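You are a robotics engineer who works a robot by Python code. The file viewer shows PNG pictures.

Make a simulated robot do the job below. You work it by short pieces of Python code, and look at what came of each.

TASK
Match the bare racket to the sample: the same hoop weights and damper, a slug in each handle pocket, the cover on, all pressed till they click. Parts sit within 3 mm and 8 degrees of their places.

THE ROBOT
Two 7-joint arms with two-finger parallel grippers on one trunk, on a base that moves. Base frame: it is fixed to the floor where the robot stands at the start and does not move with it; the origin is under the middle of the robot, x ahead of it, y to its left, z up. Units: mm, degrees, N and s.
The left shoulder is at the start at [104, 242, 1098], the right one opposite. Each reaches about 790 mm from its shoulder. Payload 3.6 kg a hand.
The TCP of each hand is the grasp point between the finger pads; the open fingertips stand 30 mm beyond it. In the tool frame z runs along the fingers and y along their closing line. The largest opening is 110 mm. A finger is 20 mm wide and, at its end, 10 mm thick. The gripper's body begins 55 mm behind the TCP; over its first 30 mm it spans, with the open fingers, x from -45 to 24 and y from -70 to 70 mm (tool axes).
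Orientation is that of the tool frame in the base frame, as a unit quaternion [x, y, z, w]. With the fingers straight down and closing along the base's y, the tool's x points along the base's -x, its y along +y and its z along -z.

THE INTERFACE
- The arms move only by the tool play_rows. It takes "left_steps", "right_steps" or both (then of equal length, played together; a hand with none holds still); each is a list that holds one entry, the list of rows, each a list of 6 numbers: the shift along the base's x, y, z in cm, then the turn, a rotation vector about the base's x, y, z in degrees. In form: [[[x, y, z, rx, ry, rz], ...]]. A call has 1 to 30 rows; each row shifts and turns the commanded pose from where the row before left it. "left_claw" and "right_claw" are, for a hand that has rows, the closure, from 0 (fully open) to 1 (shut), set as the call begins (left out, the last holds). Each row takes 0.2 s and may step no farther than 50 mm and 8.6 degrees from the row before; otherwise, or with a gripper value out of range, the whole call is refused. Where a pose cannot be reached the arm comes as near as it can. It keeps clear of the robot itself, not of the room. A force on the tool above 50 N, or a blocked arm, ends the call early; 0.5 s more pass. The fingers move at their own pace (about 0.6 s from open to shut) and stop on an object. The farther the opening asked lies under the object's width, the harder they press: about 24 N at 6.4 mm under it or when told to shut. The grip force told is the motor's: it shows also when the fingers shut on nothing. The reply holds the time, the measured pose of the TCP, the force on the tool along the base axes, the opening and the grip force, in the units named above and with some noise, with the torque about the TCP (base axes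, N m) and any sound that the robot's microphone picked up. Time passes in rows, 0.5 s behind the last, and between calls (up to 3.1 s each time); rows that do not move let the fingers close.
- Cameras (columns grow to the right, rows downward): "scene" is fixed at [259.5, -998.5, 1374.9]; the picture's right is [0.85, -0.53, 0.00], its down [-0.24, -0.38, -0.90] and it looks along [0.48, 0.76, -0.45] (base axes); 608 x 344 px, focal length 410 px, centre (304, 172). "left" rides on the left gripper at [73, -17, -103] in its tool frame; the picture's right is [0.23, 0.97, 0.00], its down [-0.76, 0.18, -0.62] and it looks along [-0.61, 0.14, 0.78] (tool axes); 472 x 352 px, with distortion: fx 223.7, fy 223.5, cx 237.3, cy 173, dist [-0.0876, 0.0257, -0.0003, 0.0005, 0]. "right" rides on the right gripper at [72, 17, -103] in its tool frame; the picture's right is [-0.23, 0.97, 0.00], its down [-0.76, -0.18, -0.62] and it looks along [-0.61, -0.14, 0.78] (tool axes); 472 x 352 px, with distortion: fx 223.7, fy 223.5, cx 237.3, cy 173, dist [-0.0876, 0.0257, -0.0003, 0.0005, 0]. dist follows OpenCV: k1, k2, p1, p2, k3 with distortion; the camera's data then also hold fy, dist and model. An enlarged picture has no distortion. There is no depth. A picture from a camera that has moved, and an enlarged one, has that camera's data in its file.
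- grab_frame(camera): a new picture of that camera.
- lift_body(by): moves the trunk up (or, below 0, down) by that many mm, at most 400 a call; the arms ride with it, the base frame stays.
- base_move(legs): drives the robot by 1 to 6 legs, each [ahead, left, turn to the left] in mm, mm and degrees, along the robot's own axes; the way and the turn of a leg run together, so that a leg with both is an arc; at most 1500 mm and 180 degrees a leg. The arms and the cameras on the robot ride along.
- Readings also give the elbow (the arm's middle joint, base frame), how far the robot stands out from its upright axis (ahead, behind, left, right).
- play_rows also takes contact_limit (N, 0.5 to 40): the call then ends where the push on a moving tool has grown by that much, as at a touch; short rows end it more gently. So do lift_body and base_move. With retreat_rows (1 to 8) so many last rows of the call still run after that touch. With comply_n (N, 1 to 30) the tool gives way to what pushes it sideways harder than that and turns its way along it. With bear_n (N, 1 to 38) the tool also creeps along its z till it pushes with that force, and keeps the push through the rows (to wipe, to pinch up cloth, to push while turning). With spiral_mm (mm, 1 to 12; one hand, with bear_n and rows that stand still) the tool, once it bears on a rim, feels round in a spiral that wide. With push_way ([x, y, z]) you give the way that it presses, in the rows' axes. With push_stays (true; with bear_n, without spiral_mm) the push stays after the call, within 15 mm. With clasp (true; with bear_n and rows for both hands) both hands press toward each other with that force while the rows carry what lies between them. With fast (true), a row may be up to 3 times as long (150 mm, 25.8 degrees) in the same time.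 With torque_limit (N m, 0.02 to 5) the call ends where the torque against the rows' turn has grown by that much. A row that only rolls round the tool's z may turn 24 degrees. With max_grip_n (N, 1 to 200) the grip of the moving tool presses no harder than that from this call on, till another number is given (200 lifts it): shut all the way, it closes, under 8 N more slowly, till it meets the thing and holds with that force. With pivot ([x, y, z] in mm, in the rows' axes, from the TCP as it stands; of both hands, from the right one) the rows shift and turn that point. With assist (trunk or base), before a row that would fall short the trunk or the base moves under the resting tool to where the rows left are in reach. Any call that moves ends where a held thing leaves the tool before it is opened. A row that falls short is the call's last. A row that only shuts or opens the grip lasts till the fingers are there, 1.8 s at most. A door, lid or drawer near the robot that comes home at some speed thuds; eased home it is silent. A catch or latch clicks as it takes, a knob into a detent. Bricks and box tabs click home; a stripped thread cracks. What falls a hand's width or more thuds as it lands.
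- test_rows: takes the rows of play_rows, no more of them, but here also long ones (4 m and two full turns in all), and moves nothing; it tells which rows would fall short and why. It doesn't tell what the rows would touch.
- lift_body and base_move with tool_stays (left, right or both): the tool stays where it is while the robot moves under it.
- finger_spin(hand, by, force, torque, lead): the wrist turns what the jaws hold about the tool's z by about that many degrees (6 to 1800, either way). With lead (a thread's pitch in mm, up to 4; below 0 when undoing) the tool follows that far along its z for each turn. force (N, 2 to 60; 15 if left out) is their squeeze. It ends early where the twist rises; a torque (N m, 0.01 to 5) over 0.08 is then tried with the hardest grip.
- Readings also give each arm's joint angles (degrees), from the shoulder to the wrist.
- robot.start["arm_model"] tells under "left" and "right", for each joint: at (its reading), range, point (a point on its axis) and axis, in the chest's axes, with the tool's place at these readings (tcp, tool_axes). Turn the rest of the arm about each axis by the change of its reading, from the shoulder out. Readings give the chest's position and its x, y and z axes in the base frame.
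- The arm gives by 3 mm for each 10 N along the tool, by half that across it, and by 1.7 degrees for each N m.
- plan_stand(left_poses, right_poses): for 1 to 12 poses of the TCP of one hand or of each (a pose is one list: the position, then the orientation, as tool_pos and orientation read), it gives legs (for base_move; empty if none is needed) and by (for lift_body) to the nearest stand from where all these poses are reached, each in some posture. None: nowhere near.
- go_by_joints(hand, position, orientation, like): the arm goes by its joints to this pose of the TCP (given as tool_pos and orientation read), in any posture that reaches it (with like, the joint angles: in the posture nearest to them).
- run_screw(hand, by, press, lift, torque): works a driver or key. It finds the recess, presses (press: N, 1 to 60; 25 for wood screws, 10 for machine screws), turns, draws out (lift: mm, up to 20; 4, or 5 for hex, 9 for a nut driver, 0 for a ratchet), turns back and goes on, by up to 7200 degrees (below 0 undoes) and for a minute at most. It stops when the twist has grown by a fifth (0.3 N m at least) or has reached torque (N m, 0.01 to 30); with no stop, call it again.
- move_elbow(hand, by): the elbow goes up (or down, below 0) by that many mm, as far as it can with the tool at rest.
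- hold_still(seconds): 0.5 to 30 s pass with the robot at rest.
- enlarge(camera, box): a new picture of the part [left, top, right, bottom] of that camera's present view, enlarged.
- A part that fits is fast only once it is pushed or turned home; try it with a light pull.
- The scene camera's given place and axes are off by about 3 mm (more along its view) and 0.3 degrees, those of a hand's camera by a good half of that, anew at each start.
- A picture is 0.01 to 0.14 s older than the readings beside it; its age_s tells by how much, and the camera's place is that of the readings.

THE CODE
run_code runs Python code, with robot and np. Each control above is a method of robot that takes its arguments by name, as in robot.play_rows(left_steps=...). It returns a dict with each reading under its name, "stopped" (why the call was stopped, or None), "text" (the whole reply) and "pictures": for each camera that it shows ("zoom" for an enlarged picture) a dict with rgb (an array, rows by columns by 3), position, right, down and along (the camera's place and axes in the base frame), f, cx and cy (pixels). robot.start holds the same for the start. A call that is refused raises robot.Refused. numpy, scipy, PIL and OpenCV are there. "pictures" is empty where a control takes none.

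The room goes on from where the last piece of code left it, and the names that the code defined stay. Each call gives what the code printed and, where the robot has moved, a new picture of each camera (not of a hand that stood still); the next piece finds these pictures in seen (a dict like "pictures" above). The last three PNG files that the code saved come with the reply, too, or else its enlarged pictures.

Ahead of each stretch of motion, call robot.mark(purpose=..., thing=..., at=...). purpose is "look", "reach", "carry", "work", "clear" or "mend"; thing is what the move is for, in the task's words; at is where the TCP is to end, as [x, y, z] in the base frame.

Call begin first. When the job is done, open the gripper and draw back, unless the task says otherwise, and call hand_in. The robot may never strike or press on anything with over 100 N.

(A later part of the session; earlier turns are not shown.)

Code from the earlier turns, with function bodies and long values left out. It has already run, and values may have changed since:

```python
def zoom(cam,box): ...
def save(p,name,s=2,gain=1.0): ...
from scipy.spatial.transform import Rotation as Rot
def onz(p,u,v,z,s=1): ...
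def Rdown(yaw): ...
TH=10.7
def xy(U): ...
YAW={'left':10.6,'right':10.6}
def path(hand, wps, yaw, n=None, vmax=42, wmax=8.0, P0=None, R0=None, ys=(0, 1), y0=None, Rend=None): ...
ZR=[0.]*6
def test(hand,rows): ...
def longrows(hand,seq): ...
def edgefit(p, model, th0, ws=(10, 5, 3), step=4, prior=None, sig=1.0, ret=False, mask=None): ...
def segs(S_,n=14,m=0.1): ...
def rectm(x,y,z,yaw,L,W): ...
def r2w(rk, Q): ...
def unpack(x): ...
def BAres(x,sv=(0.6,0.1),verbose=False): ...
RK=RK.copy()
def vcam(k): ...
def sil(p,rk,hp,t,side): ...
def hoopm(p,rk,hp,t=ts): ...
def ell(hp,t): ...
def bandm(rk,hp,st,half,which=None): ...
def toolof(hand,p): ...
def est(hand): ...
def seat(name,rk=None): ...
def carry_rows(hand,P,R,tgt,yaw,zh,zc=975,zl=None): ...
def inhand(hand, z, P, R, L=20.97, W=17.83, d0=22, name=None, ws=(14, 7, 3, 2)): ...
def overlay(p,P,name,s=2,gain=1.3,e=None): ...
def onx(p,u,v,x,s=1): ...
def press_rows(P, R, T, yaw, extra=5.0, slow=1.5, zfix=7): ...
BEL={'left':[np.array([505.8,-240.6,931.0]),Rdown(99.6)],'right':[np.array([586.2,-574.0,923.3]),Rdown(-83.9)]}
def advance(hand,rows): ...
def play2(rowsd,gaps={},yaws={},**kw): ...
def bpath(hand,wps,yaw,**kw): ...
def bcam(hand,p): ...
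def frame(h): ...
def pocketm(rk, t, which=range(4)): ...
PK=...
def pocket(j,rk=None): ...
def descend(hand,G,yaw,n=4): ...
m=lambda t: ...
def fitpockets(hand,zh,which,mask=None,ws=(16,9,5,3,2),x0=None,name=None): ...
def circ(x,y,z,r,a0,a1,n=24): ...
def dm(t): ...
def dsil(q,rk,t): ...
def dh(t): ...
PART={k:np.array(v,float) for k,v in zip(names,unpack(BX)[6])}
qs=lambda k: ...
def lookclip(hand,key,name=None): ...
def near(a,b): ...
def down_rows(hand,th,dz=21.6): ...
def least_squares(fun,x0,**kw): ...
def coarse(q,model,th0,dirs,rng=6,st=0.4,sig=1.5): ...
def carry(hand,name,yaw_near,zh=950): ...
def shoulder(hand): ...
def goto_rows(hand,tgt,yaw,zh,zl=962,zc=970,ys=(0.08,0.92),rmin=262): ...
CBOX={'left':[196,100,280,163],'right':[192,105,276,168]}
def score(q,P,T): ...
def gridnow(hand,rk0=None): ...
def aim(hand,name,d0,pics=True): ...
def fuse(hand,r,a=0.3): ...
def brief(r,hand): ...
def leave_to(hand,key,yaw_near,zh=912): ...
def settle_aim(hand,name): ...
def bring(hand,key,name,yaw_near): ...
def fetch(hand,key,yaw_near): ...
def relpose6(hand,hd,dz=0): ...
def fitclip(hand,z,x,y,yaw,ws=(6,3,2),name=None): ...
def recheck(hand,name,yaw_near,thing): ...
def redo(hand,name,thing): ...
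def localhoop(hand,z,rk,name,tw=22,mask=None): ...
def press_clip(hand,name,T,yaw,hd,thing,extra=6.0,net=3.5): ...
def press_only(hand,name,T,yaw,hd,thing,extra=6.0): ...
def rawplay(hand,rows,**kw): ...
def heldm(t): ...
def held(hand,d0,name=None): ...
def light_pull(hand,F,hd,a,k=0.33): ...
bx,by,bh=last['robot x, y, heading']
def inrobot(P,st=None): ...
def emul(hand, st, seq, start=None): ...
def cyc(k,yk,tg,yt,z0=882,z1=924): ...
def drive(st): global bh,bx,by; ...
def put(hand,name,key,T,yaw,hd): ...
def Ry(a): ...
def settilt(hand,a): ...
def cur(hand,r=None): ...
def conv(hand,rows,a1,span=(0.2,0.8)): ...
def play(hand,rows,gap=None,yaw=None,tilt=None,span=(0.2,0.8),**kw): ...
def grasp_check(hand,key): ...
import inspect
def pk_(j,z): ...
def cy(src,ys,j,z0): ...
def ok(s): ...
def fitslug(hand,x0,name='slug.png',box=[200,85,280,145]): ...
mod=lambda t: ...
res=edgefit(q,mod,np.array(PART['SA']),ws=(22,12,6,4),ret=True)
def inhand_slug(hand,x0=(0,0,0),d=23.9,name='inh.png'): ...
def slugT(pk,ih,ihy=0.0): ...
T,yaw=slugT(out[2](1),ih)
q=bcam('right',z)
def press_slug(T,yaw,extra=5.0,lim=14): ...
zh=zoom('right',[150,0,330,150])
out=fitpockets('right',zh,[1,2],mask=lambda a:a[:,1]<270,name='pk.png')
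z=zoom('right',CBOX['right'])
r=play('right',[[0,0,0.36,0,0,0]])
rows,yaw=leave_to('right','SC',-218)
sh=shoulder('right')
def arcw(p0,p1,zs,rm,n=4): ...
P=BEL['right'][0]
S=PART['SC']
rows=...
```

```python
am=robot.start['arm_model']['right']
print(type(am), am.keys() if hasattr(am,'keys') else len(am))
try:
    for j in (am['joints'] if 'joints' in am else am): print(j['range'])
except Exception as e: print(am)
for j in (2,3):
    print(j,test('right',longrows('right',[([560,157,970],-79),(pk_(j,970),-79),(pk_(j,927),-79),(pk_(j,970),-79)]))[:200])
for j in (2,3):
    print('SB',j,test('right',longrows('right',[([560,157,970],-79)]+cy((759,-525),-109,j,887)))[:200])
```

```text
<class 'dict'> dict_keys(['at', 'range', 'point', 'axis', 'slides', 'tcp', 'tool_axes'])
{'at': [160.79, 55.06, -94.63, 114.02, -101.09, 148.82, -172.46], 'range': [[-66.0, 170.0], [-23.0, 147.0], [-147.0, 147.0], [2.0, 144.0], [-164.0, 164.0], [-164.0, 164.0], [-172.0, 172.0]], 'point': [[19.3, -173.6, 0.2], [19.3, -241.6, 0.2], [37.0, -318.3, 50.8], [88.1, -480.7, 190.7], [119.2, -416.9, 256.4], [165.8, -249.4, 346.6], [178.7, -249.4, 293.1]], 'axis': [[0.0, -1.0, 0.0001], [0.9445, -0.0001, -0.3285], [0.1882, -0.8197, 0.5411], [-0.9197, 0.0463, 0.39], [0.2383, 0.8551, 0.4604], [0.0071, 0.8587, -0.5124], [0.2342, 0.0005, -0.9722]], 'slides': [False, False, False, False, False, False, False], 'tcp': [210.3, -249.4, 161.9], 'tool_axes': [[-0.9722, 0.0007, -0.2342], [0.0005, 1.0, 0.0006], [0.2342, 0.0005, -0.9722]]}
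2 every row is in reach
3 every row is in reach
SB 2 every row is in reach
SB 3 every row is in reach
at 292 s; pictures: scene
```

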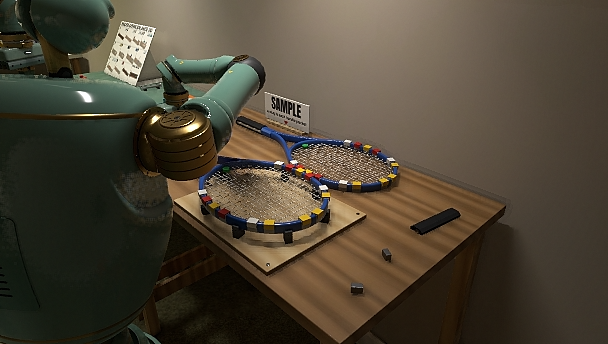

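```python
def cy2(src,ys,j,z0):
    return [([790,-120,970],(ys-79)/2)]+cy(src,ys,j,z0)[:-1]
for st in [(151.4,-253.2,28.5),(151.4,-253.2,26.5),(151.4,-245,26.5),(160,-250,26.5)]:
    print(st)
    for nm,sq in [('SC2',cy2((646,-570),-218,2,887)),('SC3',cy2((646,-570),-218,3,887)),('SB3',cy2((759,-525),-109,3,887)),('cov',cy2((945,-489),-178,2.5,884))]:
        print('  ',nm,ok(emul('right',st,sq,[([560,157,970],-79)])))
```

```text
(151.4, -253.2, 28.5)
   SC2 OK
   SC3 OK
   SB3 OK
   cov OK
(151.4, -253.2, 26.5)
   SC2 OK
   SC3 OK
   SB3 OK
   cov OK
(151.4, -245, 26.5)
   SC2 OK
   SC3 OK
   SB3 OK
   cov OK
(160, -250, 26.5)
   SC2 OK
   SC3 OK
   SB3 OK
   cov OK
at 292 s; pictures: scene
```

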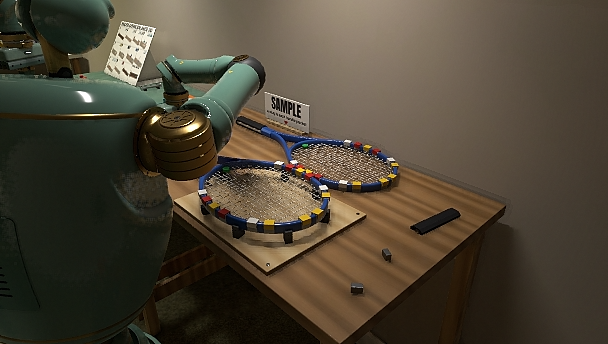

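```python
stD=(151.4,-253.2,26.5)
xD,yD=xy(stD[:2]); hD=stD[2]+TH
S=PART['SC']; a=inrobot(S,(xD,yD,hD))
c,s=np.cos(np.radians(bh)),np.sin(np.radians(bh))
pre=np.array([bx+c*a[0]-s*a[1],by+s*a[0]+c*a[1]]); ypre=near(S[2],-218)-hD+bh
print(pre,ypre)
P=BEL['right'][0]
w=[[P[0],P[1],962]]+arcw(P,pre,968,370)+[[pre[0],pre[1],958],[pre[0],pre[1],914]]
rows=[ZR]+bpath('right',w,ypre,ys=(0.08,0.92),vmax=44)
print(len(rows),test('right',rows))
print(np.round(P+np.cumsum(np.array(rows)[:4,:3],0)*10,0))
robot.mark(purpose='reach',thing='slug',at=[float(S[0]),float(S[1]),887.5])
r=play('right',rows,gap=30,yaw=ypre)
r=drive(stD)
print(BEL['right'][0],YAW)
```

```text
[ 677.01 -526.2 ] -212.51027651372274
25 every row is in reach
[[560. 157. 929.]
 [560. 157. 938.]
 [563. 154. 953.]
 [577. 138. 961.]]
t 297.2 right [ 678.1 -526.7  913.9] yaw -212.5 F [0.3, 1.1, 0.0] gap 29.9 q [117, 142, -91, 129, -140, 128, 16]
[0.18 0.25] -5.5 None [ 150.2  -253.19] 26.3 [260.8, -172.2, 1102.3] [406.0, 307.0, 607.0, 652.0] []
   reading-belief [-1.34 -1.38  0.17] [0.07 0.11 0.31]
left [ 266.14  260.73 1099.6 ] 121.30000000000001
   reading-belief [1.84 0.98 0.6 ] [ 0.09 -0.03  0.16]
right [ 644.14 -572.1   914.22] -218.21027651372276
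[ 644.14 -572.1   914.22] {'left': 121.30000000000001, 'right': np.float64(-218.21027651372276)}
at 298 s; pictures: scene, right, left
```

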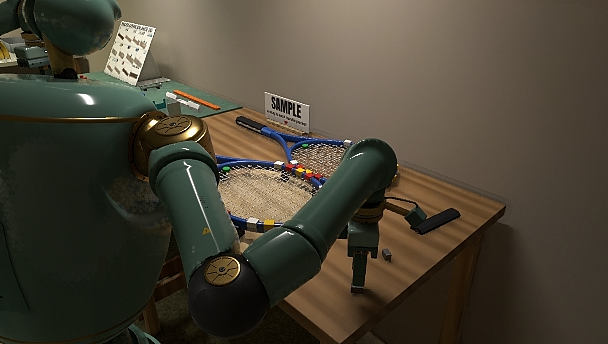

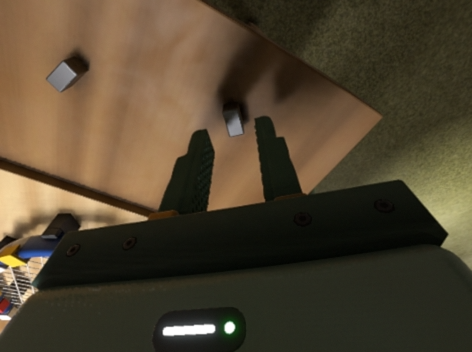

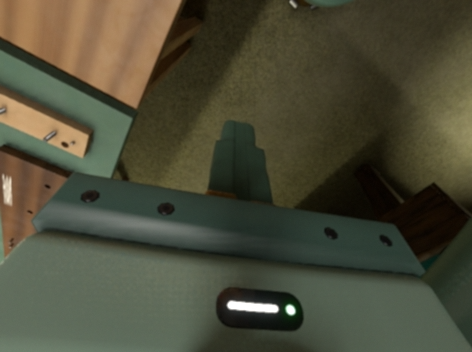

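```python
smod=lambda t: rectm(t[0],t[1],863.6,t[2],20.1,10.0)
def fitslug(key,box,name):
    z=zoom('right',box); q=bcam('right',z)
    res=edgefit(q,smod,np.array(PART[key]),ws=(22,12,6,4),ret=True)
    print(key,res[0], {k:v for k,v in res[1].items() if k in('med','n','N')})
    overlay(q,smod(res[0])[0],name,s=1,gain=1.6); return res[0]
thS=fitslug('SC',[200,85,280,145],'slug.png')
thB=fitslug('SB',[25,45,105,105],'slugb.png')
```

```text
SC [ 645.06 -571.98  142.59] {'med': 0.2134044213238779, 'n': 35, 'N': 56}
SB [ 757.49 -526.33   71.41] {'med': 0.49956981705228154, 'n': 56, 'N': 56}
at 298 s; pictures: slug.png, slugb.png
```

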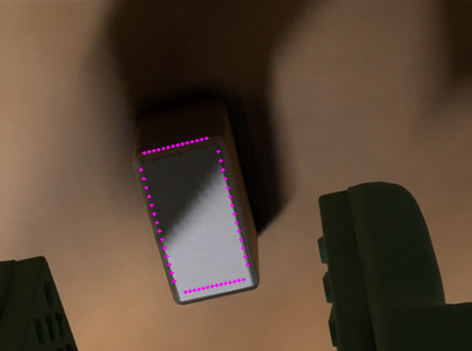

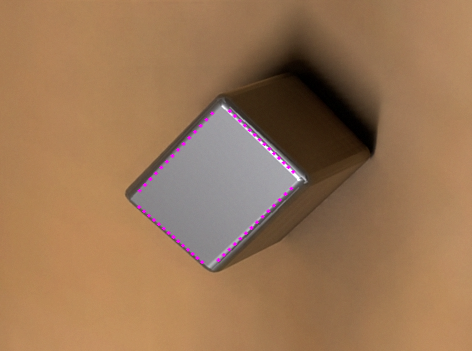

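```python
PART['SB']=np.array([758.2,-525.8,71.1])
yaw=near(thS[2],-218); G=np.array([644.1,-571.25,887.5])
robot.mark(purpose='reach',thing='slug',at=[float(v) for v in G])
descend('right',G,yaw)
r=play('right',[ZR]*2,gap=0)
th,info,qq=inhand_slug('right',x0=(0.3,-0.2,0)); print(th,info['med'],info['n'],info['N'])
```

```text
t 299.1 right [ 643.9 -568.7  887.6] yaw -217.4 F [0.0, -0.5, -0.2] gap 29.9 q [117, 143, -96, 129, -139, 121, 19]
t 299.8 right [ 645.5 -569.3  887.6] yaw -217.4 F [-0.3, 0.6, 0.0] gap 11.1 q [117, 143, -96, 129, -139, 122, 19]
   reading-belief [1.55 0.95 0.19] [ 0.06  0.13 -0.02]
[-0.46 -0.99  0.54] 0.32098822614028727 33 56
at 300 s; pictures: scene, right, inh.png
```

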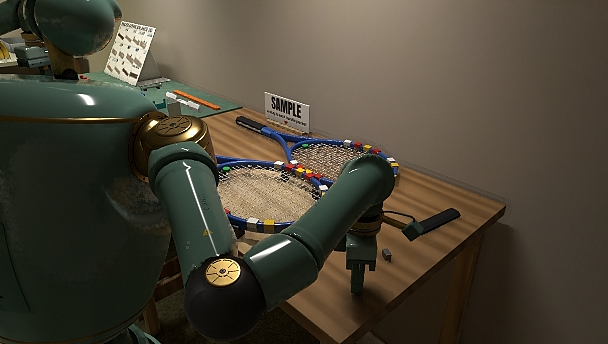

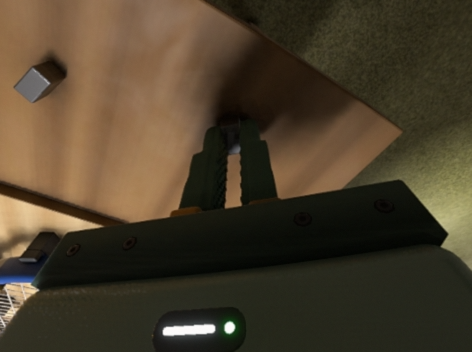

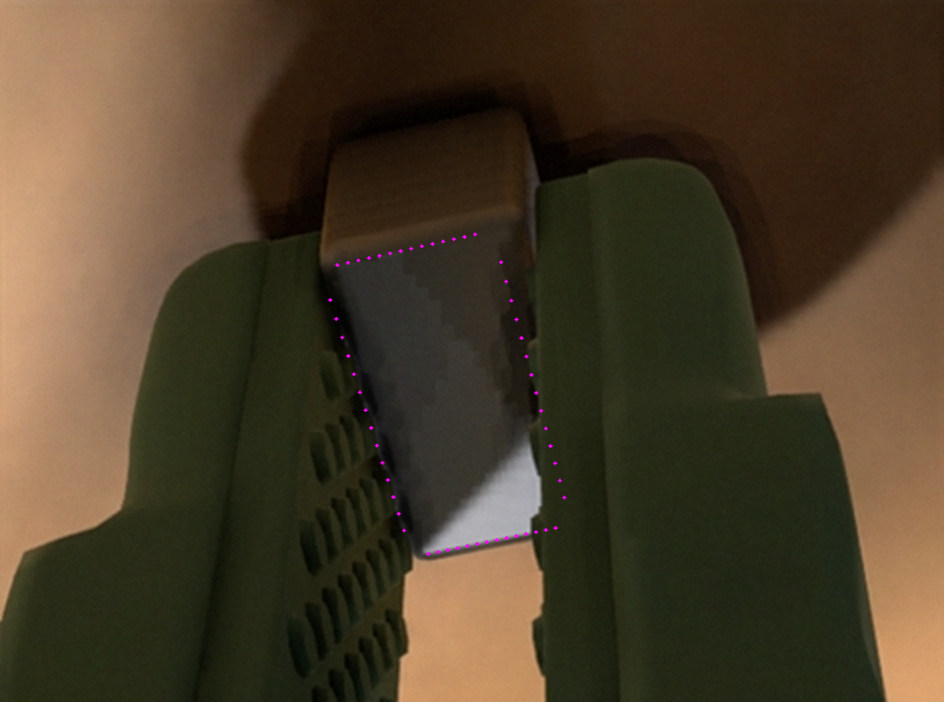

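```python
ih=np.array([th[0],-0.26,0.])
T,yaw=slugT((pocket(2)[0]+[0.15,0,0.5],pocket(2)[1]),ih); print(T,yaw)
sh=shoulder('right'); P=BEL['right'][0]
w=[[P[0],P[1],955]]+arcw(P,T,968,370)+[[T[0],T[1],968],[T[0],T[1],943]]
rows=bpath('right',w,yaw,ys=(0.08,0.9),vmax=44)+[ZR]
print(len(rows),test('right',rows))
print(np.round(P+np.cumsum(np.array(rows)[:,:3],0)*10,0)[[0,1,2,3,-6,-5,-4,-3,-2]])
robot.mark(purpose='carry',thing='slug',at=[float(v) for v in T])
r=play('right',rows,yaw=yaw)
zh=zoom('right',[150,0,330,150])
out=fitpockets('right',zh,[2],mask=lambda a:a[:,1]<270,name='pk.png')
print(out[0],out[1]['med'],out[1]['n'],out[1]['N'],out[2](2))
def chkslug(out,j,ih):
    T,yaw=slugT(out[2](j),ih); P=BEL['right'][0]; print('T-P',T-P,yaw)
    z=zoom('right',CBOX['right']); q=bcam('right',z)
    c,y=out[2](j)
    cs=P+Rot.from_euler('z',YAW['right'],degrees=True).apply(ih)
    pts=np.vstack([rectm(c[0],c[1],c[2],y,22.92,13.06)[0], rectm(cs[0],cs[1],P[2]-38.9,YAW['right'],21.2,11.3)[0]])
    overlay(q,pts,'chk.png',s=2,gain=1.6); return T,yaw
T,yaw=chkslug(out,2,ih)
```

```text
[553.82 187.04 929.93] -78.82178275467169
28 every row is in reach
[[ 645. -570.  896.]
 [ 645. -570.  910.]
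 [ 646. -569.  931.]
 [ 655. -555.  951.]
 [ 588.  145.  968.]
 [ 571.  166.  967.]
 [ 558.  182.  963.]
 [ 554.  187.  951.]
 [ 554.  187.  943.]]
t 306.2 right [554.5 187.5 943.7] yaw -78.9 F [0.5, 0.5, -0.3] gap 11.1 q [110, -12, -93, 56, -117, 110, -31]
[-0.53 -0.29  2.37  0.04] 0.1065737299376639 32 32 (array([552.81, 187.15, 899.8 ]), np.float64(101.21799635159871))
T-P [ -1.04  -0.43 -11.38] -78.78200364840131
at 306 s; pictures: scene, right, pk.png, chk.png
```

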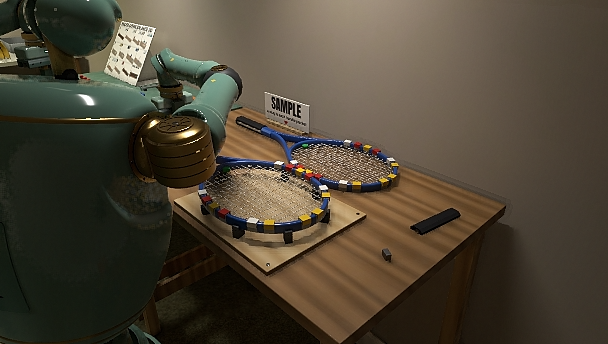

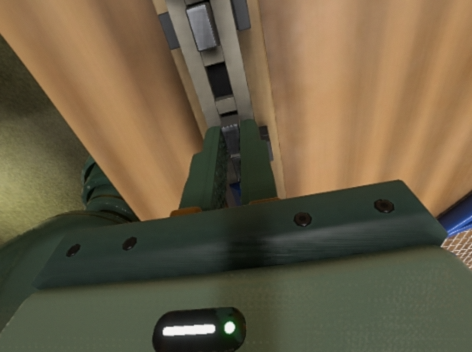

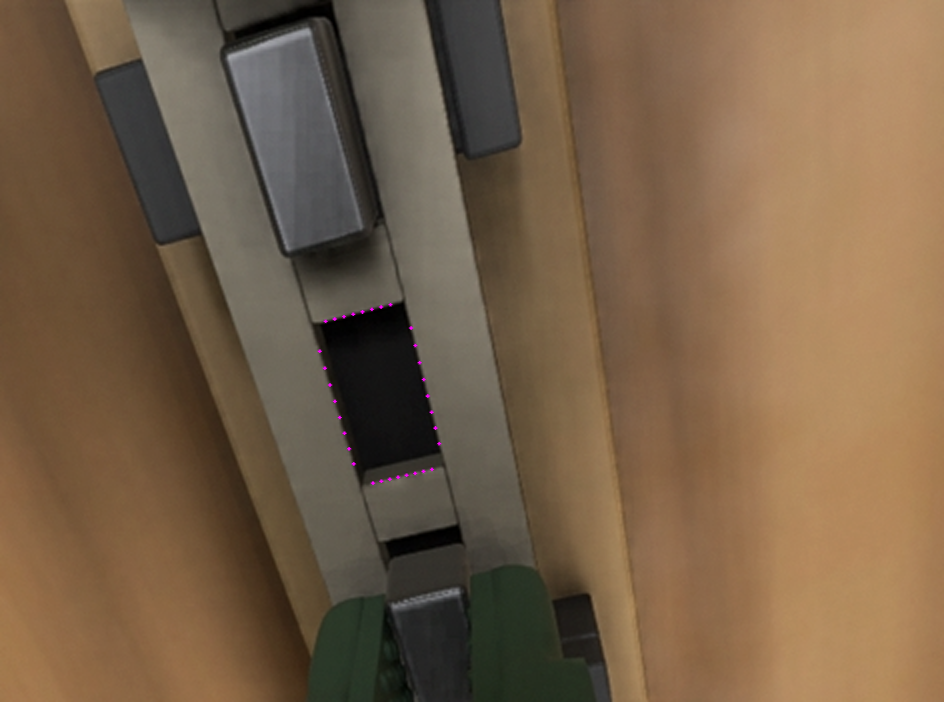

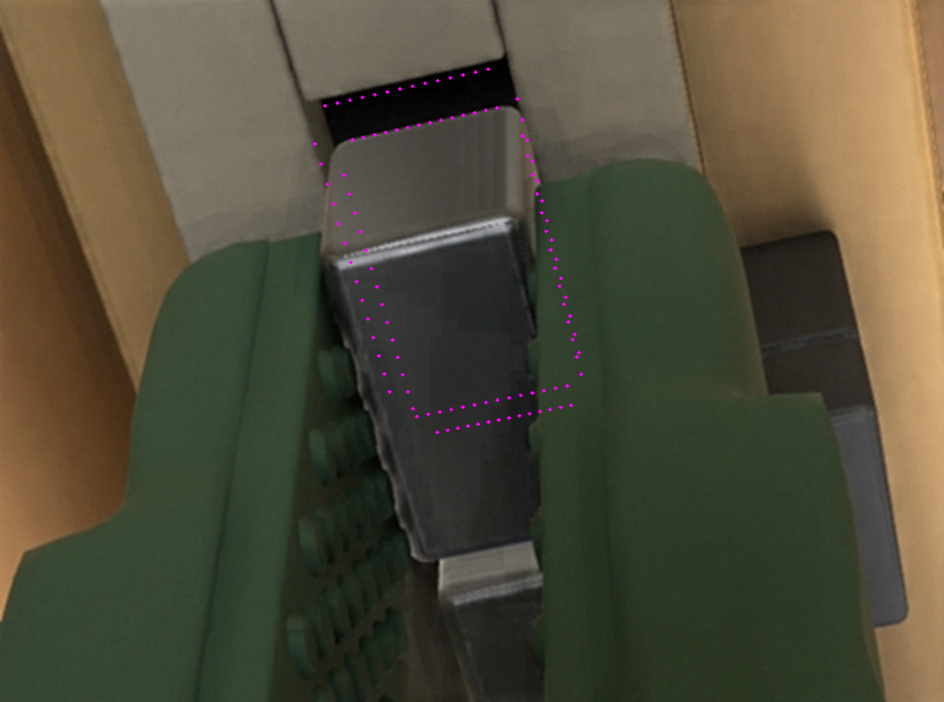

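```python
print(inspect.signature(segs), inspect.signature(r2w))
def hmodel(t,edges):
    Ps=[];Ts=[]
    for (a0,b0,a1,b1,n) in edges:
        A=np.array(r2w([a0+PK[0],b0,PK[3]],RK)); B=np.array(r2w([a1+PK[0],b1,PK[3]],RK))
        s=np.linspace(0,1,n)[:,None]; Ps.append(A+(B-A)*s); Ts.append(np.tile((B-A)/np.linalg.norm(B-A),(n,1)))
    Pn=np.vstack(Ps); Tn=np.vstack(Ts); c=pocket(2.5)[0]; Rz=Rot.from_euler('z',t[3],degrees=True)
    return Rz.apply(Pn-c)+c+t[:3], Rz.apply(Tn)
def bj(j): return PK[1]+(j-1)*PK[2]
def hpk(t):
    c=pocket(2.5)[0]; Rz=Rot.from_euler('z',t[3],degrees=True)
    return lambda j:(Rz.apply(pocket(j)[0]-c)+c+t[:3], pocket(j)[1]+t[3])
print(r2w([PK[0],bj(2),PK[3]],RK),pocket(2))
hl,hw=PK[4]/2,PK[5]/2
E=[(-4.5,bj(j)+hl,4.5,bj(j)+hl,10) for j in (2,3)]+[(-4.5,bj(3)-hl,4.5,bj(3)-hl,8),(-3,bj(4)+hl,3,bj(4)+hl,5)]
E+=[(s*16.5,bj(2)+12,s*16.5,bj(4)-12,16) for s in (-1,1)]+[(s*hw,bj(3)-9,s*hw,bj(3)+9,8) for s in (-1,1)]
q=bcam('right',zh)
res=edgefit(q,lambda t:hmodel(t,E),np.array([-0.5,-0.3,0.8,0]),ws=(4,3,2),ret=True)
print(res[0],res[1]['med'],res[1]['n'],res[1]['N']); print(np.round(res[1]['e'],1))
overlay(q,hmodel(res[0],E)[0],'pk.png',s=3,gain=1.5)
```

```text
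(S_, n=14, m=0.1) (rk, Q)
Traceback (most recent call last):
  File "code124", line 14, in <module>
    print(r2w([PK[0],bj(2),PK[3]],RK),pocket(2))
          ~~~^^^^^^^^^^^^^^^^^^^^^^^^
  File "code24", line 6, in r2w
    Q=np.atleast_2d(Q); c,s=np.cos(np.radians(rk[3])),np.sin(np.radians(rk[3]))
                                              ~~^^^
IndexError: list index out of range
at 306 s; pictures: none, as the robot has not moved
```

```python
def R2W(q): return np.array(r2w(RK,q)).reshape(-1)
def hmodel(t,edges):
    Ps=[];Ts=[]
    for (a0,b0,a1,b1,n) in edges:
        A=R2W([a0+PK[0],b0,PK[3]]); B=R2W([a1+PK[0],b1,PK[3]])
        s=np.linspace(0,1,n)[:,None]; Ps.append(A+(B-A)*s); Ts.append(np.tile((B-A)/np.linalg.norm(B-A),(n,1)))
    Pn=np.vstack(Ps); Tn=np.vstack(Ts); c=pocket(2.5)[0]; Rz=Rot.from_euler('z',t[3],degrees=True)
    return Rz.apply(Pn-c)+c+t[:3], Rz.apply(Tn)
print(R2W([PK[0],bj(2),PK[3]]),pocket(2))
hl,hw=PK[4]/2,PK[5]/2
E=[(-4.5,bj(j)+hl,4.5,bj(j)+hl,10) for j in (2,3)]+[(-4.5,bj(3)-hl,4.5,bj(3)-hl,8),(-3,bj(4)+hl,3,bj(4)+hl,5)]
E+=[(s*16.5,bj(2)+12,s*16.5,bj(4)-12,16) for s in (-1,1)]+[(s*hw,bj(3)-9,s*hw,bj(3)+9,8) for s in (-1,1)]
q=bcam('right',zh)
res=edgefit(q,lambda t:hmodel(t,E),np.array([-0.5,-0.3,0.8,0]),ws=(4,3,2),ret=True)
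print(res[0],res[1]['med'],res[1]['n'],res[1]['N']); print(np.round(res[1]['e'],1))
overlay(q,hmodel(res[0],E)[0],'pk.png',s=3,gain=1.5)
```

```text
[553.32 187.44 897.43] (array([553.32, 187.44, 897.43]), np.float64(101.17821724532833))
[-0.41 -0.02  3.35  0.11] 0.22365058870623378 76 81
[[195.2 270. ]
 [198.3 269.2]
 [201.4 268.6]
 [204.5 267.9]
 [207.6 267.2]
 [210.7 266.4]
 [213.9 265.7]
 [217.  264.9]
 [220.2 264.3]
 [223.3 263.6]
 [163.  160.7]
 [166.5 159.8]
 [170.  158.9]
 [173.6 158. ]
 [177.1 156.9]
 [180.7 156.1]
 [184.3 155.2]
 [187.8 154.2]
 [191.4 153.3]
 [195.  152.4]
 [186.7 241.6]
 [190.8 240.5]
 [195.  239.7]
 [199.2 238.7]
 [203.4 237.6]
 [207.4 236.2]
 [211.6 235.3]
 [215.9 234.5]
 [158.  278.2]
 [155.3 270.1]
 [152.3 261.9]
 [149.4 253.5]
 [146.3 244.9]
 [143.4 236. ]
 [140.2 227. ]
 [136.9 217.7]
 [133.7 208.3]
 [130.3 198.6]
 [126.9 188.7]
 [123.2 178.5]
 [119.5 168.1]
 [115.8 157.5]
 [111.9 146.5]
 [108.  135.3]
 [261.8 254.8]
 [259.8 246.2]
 [258.3 237.4]
 [256.6 228.4]
 [254.5 219.2]
 [252.7 209.8]
 [250.9 200.1]
 [248.9 190.3]
 [246.9 180.1]
 [244.9 169.7]
 [242.8 159.1]
 [240.6 148.2]
 [238.7 137. ]
 [236.3 125.5]
 [234.  113.7]
 [231.6 101.6]
 [177.6 235.3]
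 [175.3 226.8]
 [172.5 218.2]
 [170.  209.3]
 [167.1 200.3]
 [164.3 191. ]
 [161.5 181.5]
 [158.5 171.8]
 [220.6 225.1]
 [218.5 216.4]
 [216.3 207.6]
 [214.1 198.5]
 [211.9 189.2]
 [209.5 179.6]
 [207.1 169.9]
 [204.6 160. ]]
at 306 s; pictures: pk.png
```

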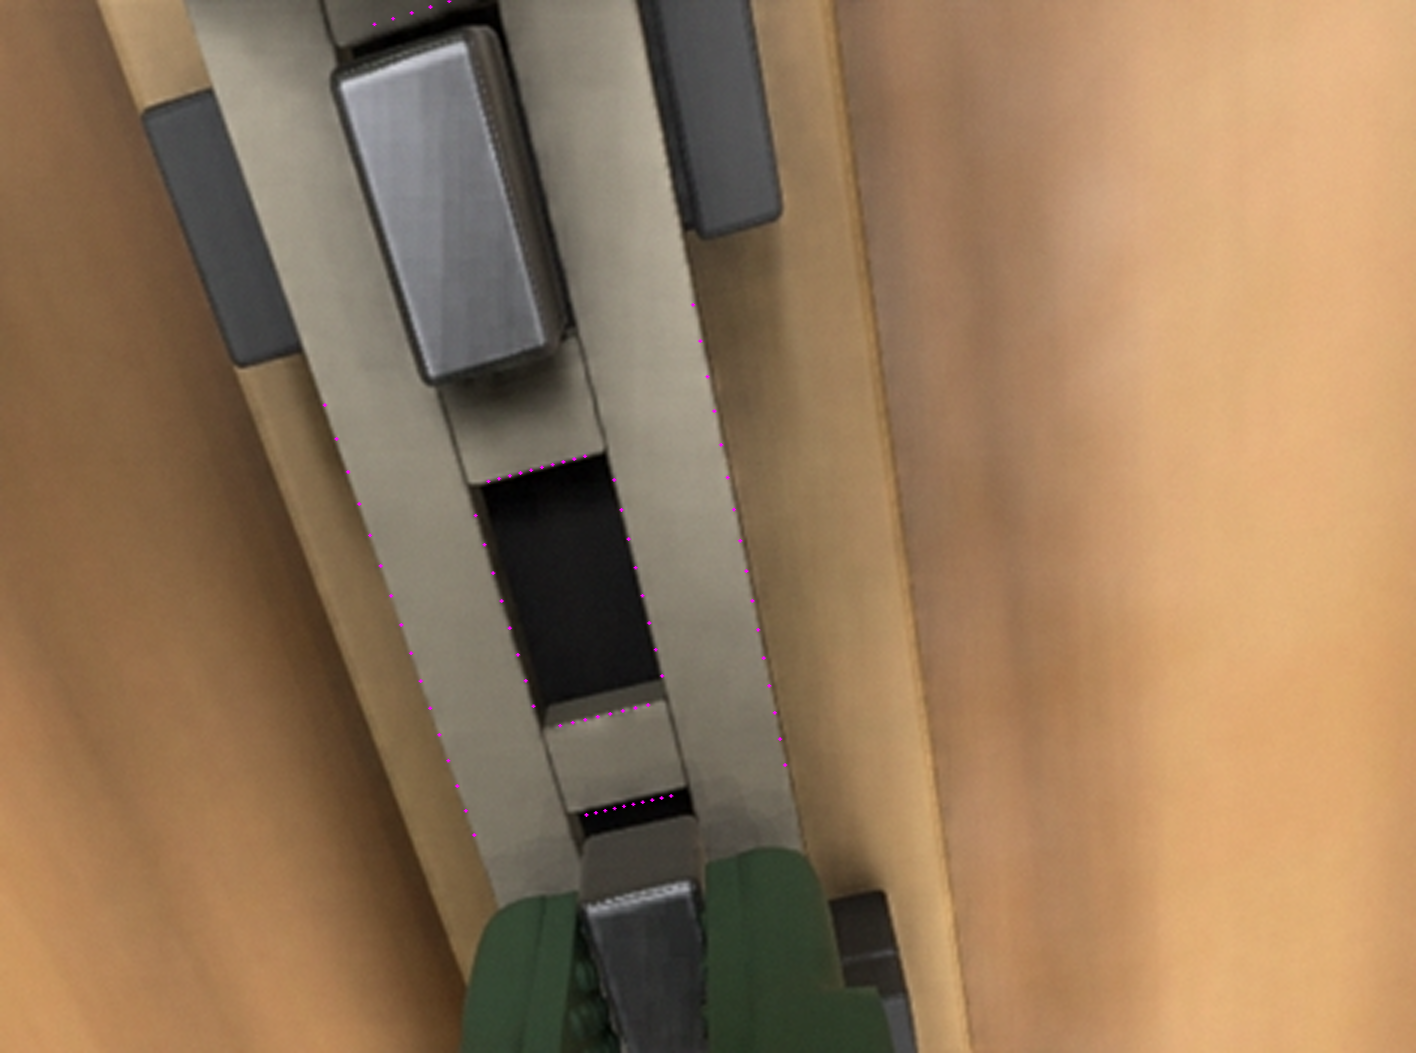

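```python
def fithandle(q,js,x0=(0,0,0.5,0),jside=None,brange=None,ws=(9,5,3,2),name='pk.png'):
    def mod(t):
        E=[(-3.5,bj(j)+hl,3.5,bj(j)+hl,14) for j in js]
        E+=[(s*t[4],brange[0],s*t[4],brange[1],16) for s in (-1,1)]
        return hmodel(t[:4],E)
    res=edgefit(q,mod,np.array(list(x0)+[16.7]),ws=ws,ret=True)
    print(res[0],res[1]['med'],res[1]['n'],res[1]['N'])
    overlay(q,mod(res[0])[0],name,s=3,gain=1.5)
    return res[0],res[1],hpk(res[0][:4])
out=fithandle(q,(2,3,4),x0=(-0.5,-0.5,1.0,0),brange=(bj(2)+12,bj(4)-12),ws=(3,2,2))
print(out[2](2)); T,yaw=chkslug(out,2,ih)
```

```text
[-0.66 -0.65  0.64  0.11 16.86] 0.08635106719430433 74 74
(array([552.69, 186.8 , 898.07]), np.float64(101.28530585063316))
T-P [ -1.16  -0.78 -13.11] -78.71469414936684
at 306 s; pictures: pk.png, chk.png
```

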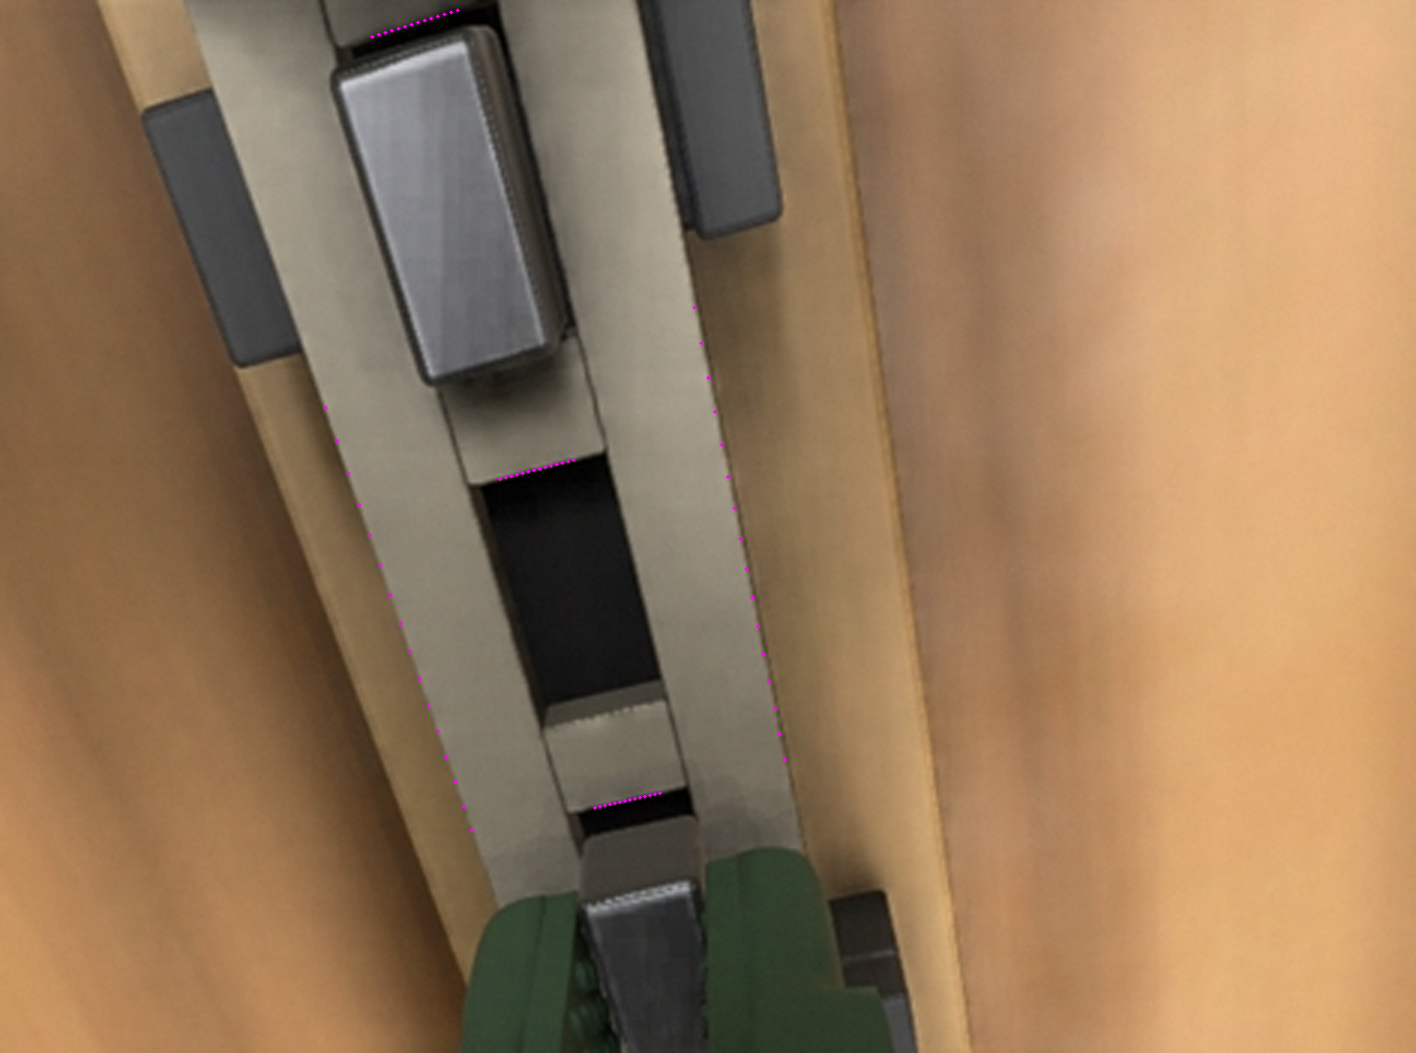

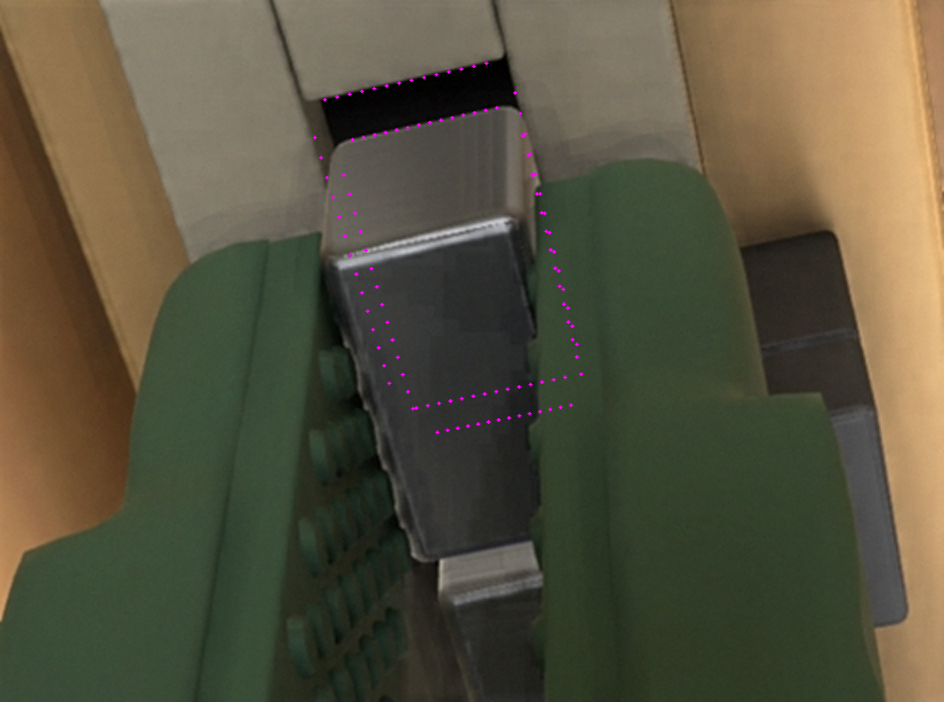

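```python
def fine_slug(j,js,brange,T,yaw,x0):
    P,R=BEL['right']; H=T+[0,0,9.3]; D=(H-P)/10; dr=(Rdown(yaw)*R.inv()).as_rotvec(degrees=True)
    play('right',[[D[0],D[1],D[2]*0.5]+list(dr),[0,0,D[2]*0.5,0,0,0]],yaw=yaw)
    zh=zoom('right',[150,0,330,150]); q=bcam('right',zh)
    out=fithandle(q,js,x0=x0,brange=brange,ws=(5,3,2))
    return out,chkslug(out,j,ih)
out,(T,yaw)=fine_slug(2,(2,3,4),(bj(2)+14,bj(4)-12),T,yaw,out[0][:4])
if np.linalg.norm((T-BEL['right'][0])[:2])<0.7 and out[1]['med']<0.25:
    r=press_slug(T,yaw,extra=5.5)
    print(r['stopped'],[l for l in r['text'].split('\n') if 'heard' in l], BEL['right'][0])
    zh=zoom('right',[150,0,330,150]); q=bcam('right',zh)
    o2=fithandle(q,(3,4),x0=out[0][:4]-[0,0,4,0],brange=(bj(2)+16,bj(4)-12),ws=(7,3,2))
    print('TCP over plate',BEL['right'][0][2]-o2[2](2)[0][2])
    z=zoom('right',CBOX['right']); save(z,'chk.png',s=2,gain=1.6)
```

```text
t 306.9 right [554.6 186.7 938.4] yaw -78.9 F [-0.4, 0.7, -0.3] gap 11.1 q [110, -12, -93, 57, -118, 109, -31]
[-0.74 -0.67  0.79  0.14 16.86] 0.1192319819991259 69 74
T-P [-0.54 -0.21 -9.09] -78.68508975722943
t 308.6 right [553.9 186.7 929.2] yaw -78.4 F [1.1, 0.4, 11.2] gap 11.1 q [107, -12, -92, 58, -121, 109, -30]
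None [] [552.97 186.38 924.73]
[-0.51 -0.59 -3.87 -0.32 16.85] 0.08832169403212023 51 60
TCP over plate 31.16901488604219
at 309 s; pictures: scene, right, pk.png, chk.png
```

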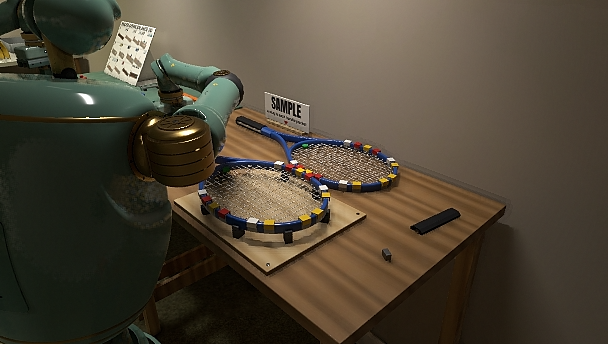

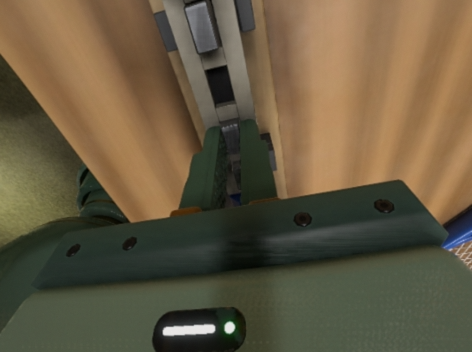

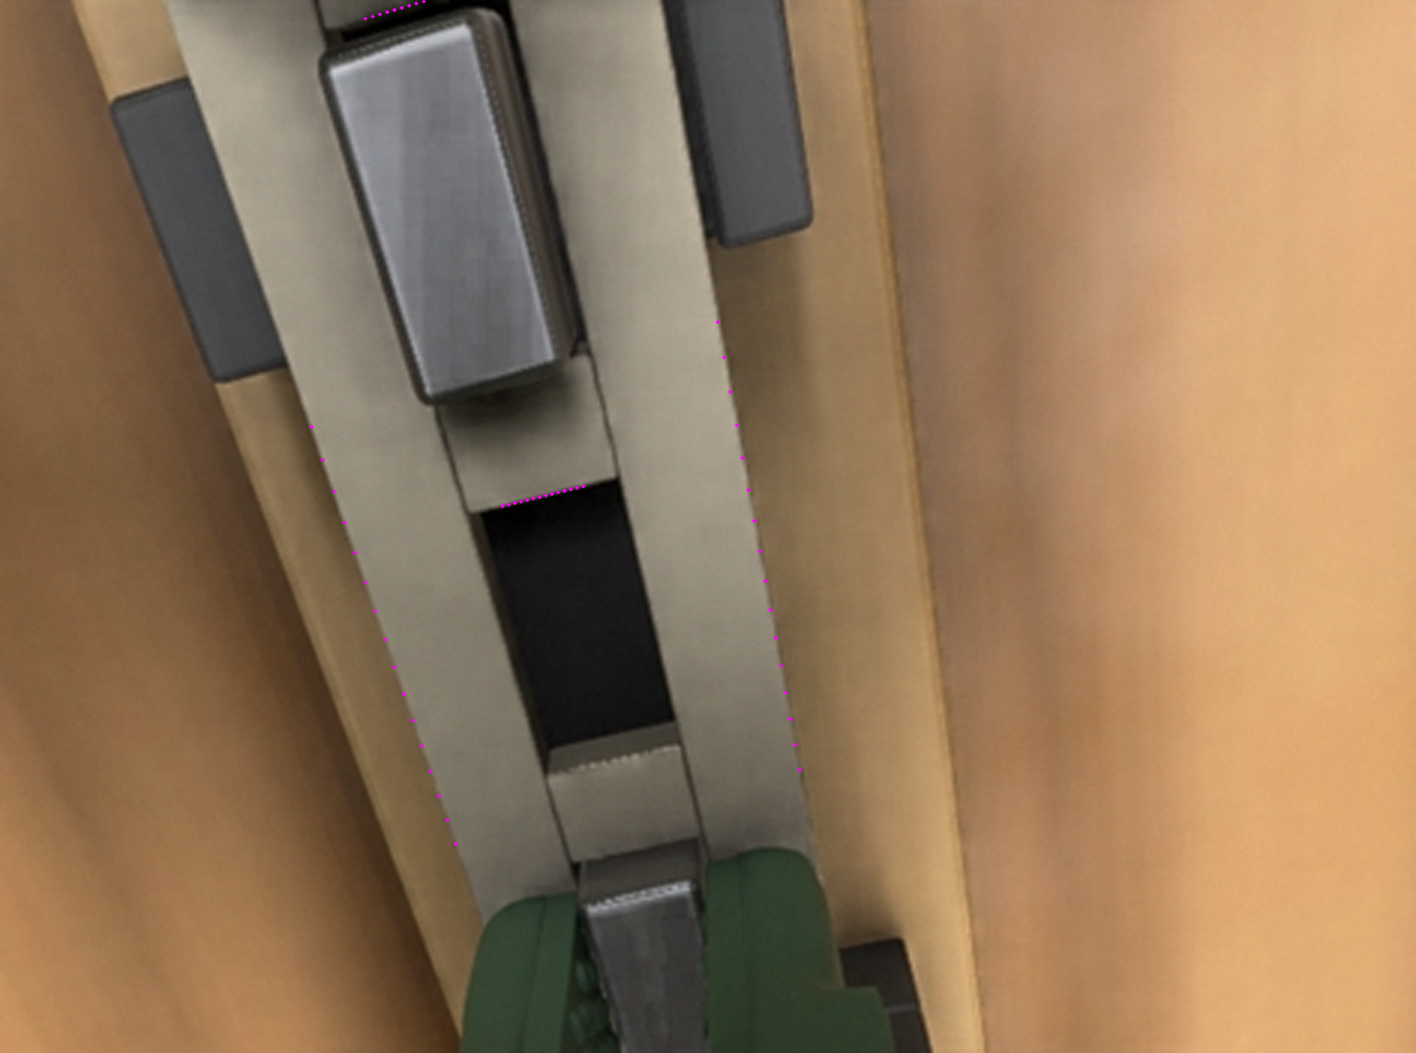

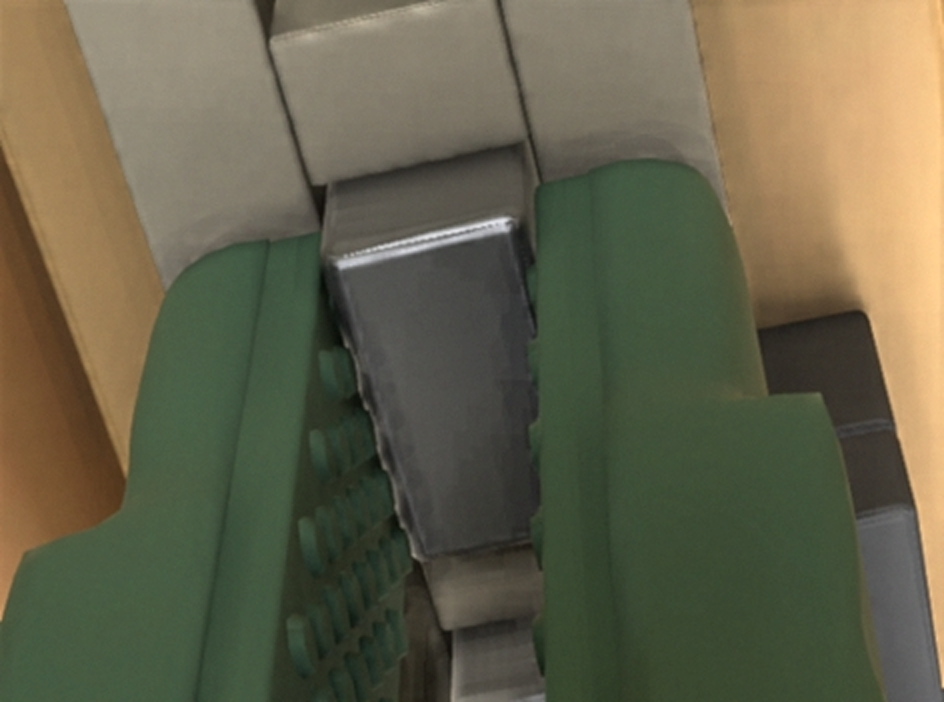

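```python
P=BEL['right'][0]
robot.mark(purpose='clear',thing='slug',at=[float(P[0]),float(P[1]),962.0])
r=play('right',[[0,0,0.43,0,0,0]])
S=PART['SB']; yaw=near(S[2],-109); P=BEL['right'][0]
w=[[P[0],P[1],962]]+arcw(P,S,968,380)+[[S[0],S[1],958],[S[0],S[1],912]]
rows=[ZR]+bpath('right',w,yaw,ys=(0.08,0.92),vmax=44)+[ZR]
print(len(rows),test('right',rows))
print(np.round(P+np.cumsum(np.array(rows)[:4,:3],0)*10,0))
robot.mark(purpose='reach',thing='slug',at=[float(S[0]),float(S[1]),887.5])
r=play('right',rows,gap=30,yaw=yaw)
thS=fitslug('SB',[200,85,280,145],'slug.png')
```

```text
t 309.0 right [553.9 186.7 929.4] yaw -78.4 F [0.9, -0.4, 1.3] gap 11.1 q [107, -12, -92, 58, -121, 109, -30]
26 every row is in reach
[[553. 186. 929.]
 [553. 186. 938.]
 [556. 183. 953.]
 [569. 167. 961.]]
t 314.9 right [ 757.5 -526.6  911.5] yaw -108.6 F [-0.8, -0.4, 0.4] gap 29.8 q [119, 119, -97, 114, -137, 123, -82]
SB [ 759.19 -524.89   71.25] {'med': 0.5510580805935904, 'n': 56, 'N': 56}
at 315 s; pictures: scene, right, slug.png
```

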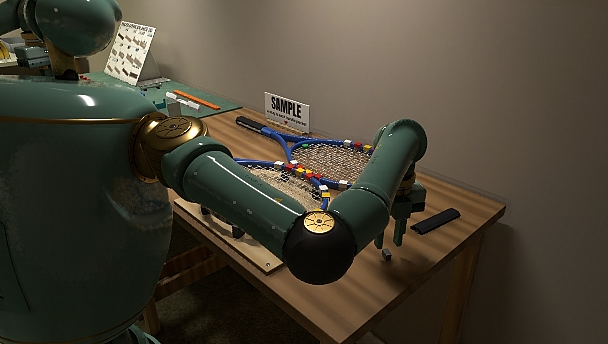

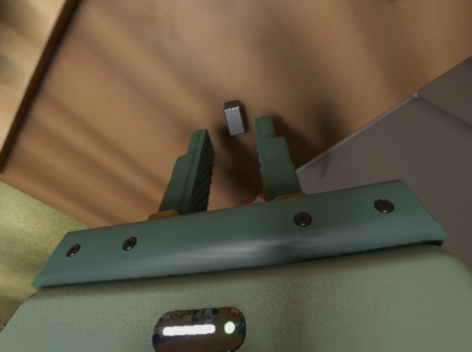

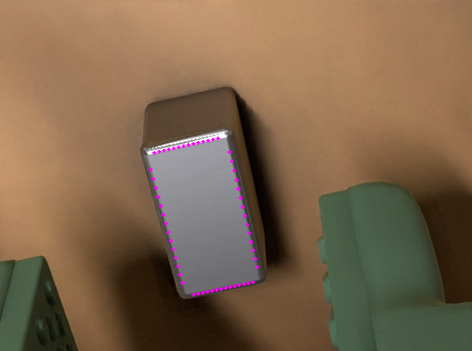

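```python
z=zoom('right',[205,160,305,235]); save(z,'red.png',s=2,gain=1.6)
q=bcam('right',z); print(onz(q,236,180,0), q['position'])
```

```text
[  360.02 -1391.35     0.  ] [ 798.61 -464.59 1013.39]
at 315 s; pictures: red.png
```

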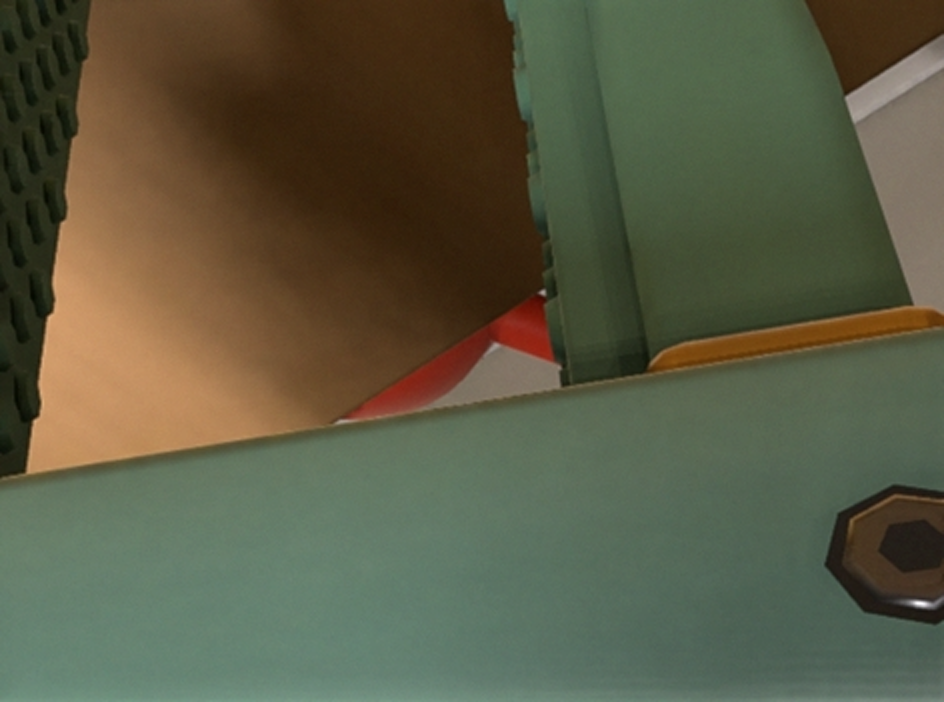

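```python
yaw=near(thS[2],-109); G=np.array([thS[0],thS[1],887.5])
descend('right',G,yaw)
r=play('right',[ZR]*2,gap=0)
th,info,qq=inhand_slug('right',x0=(0.3,-0.2,0)); print(th,info['med'],info['n'],info['N'])
```

```text
t 316.1 right [ 758.7 -525.2  888.1] yaw -108.6 F [-0.8, 0.0, 0.2] gap 29.8 q [121, 119, -102, 113, -136, 118, -79]
t 316.8 right [ 759.8 -524.8  888.1] yaw -108.6 F [0.3, -0.1, 0.6] gap 10.9 q [120, 119, -102, 113, -136, 118, -79]
[ 0.46 -1.05 -6.37] 1.2537250340973742 45 56
at 317 s; pictures: scene, right, inh.png
```

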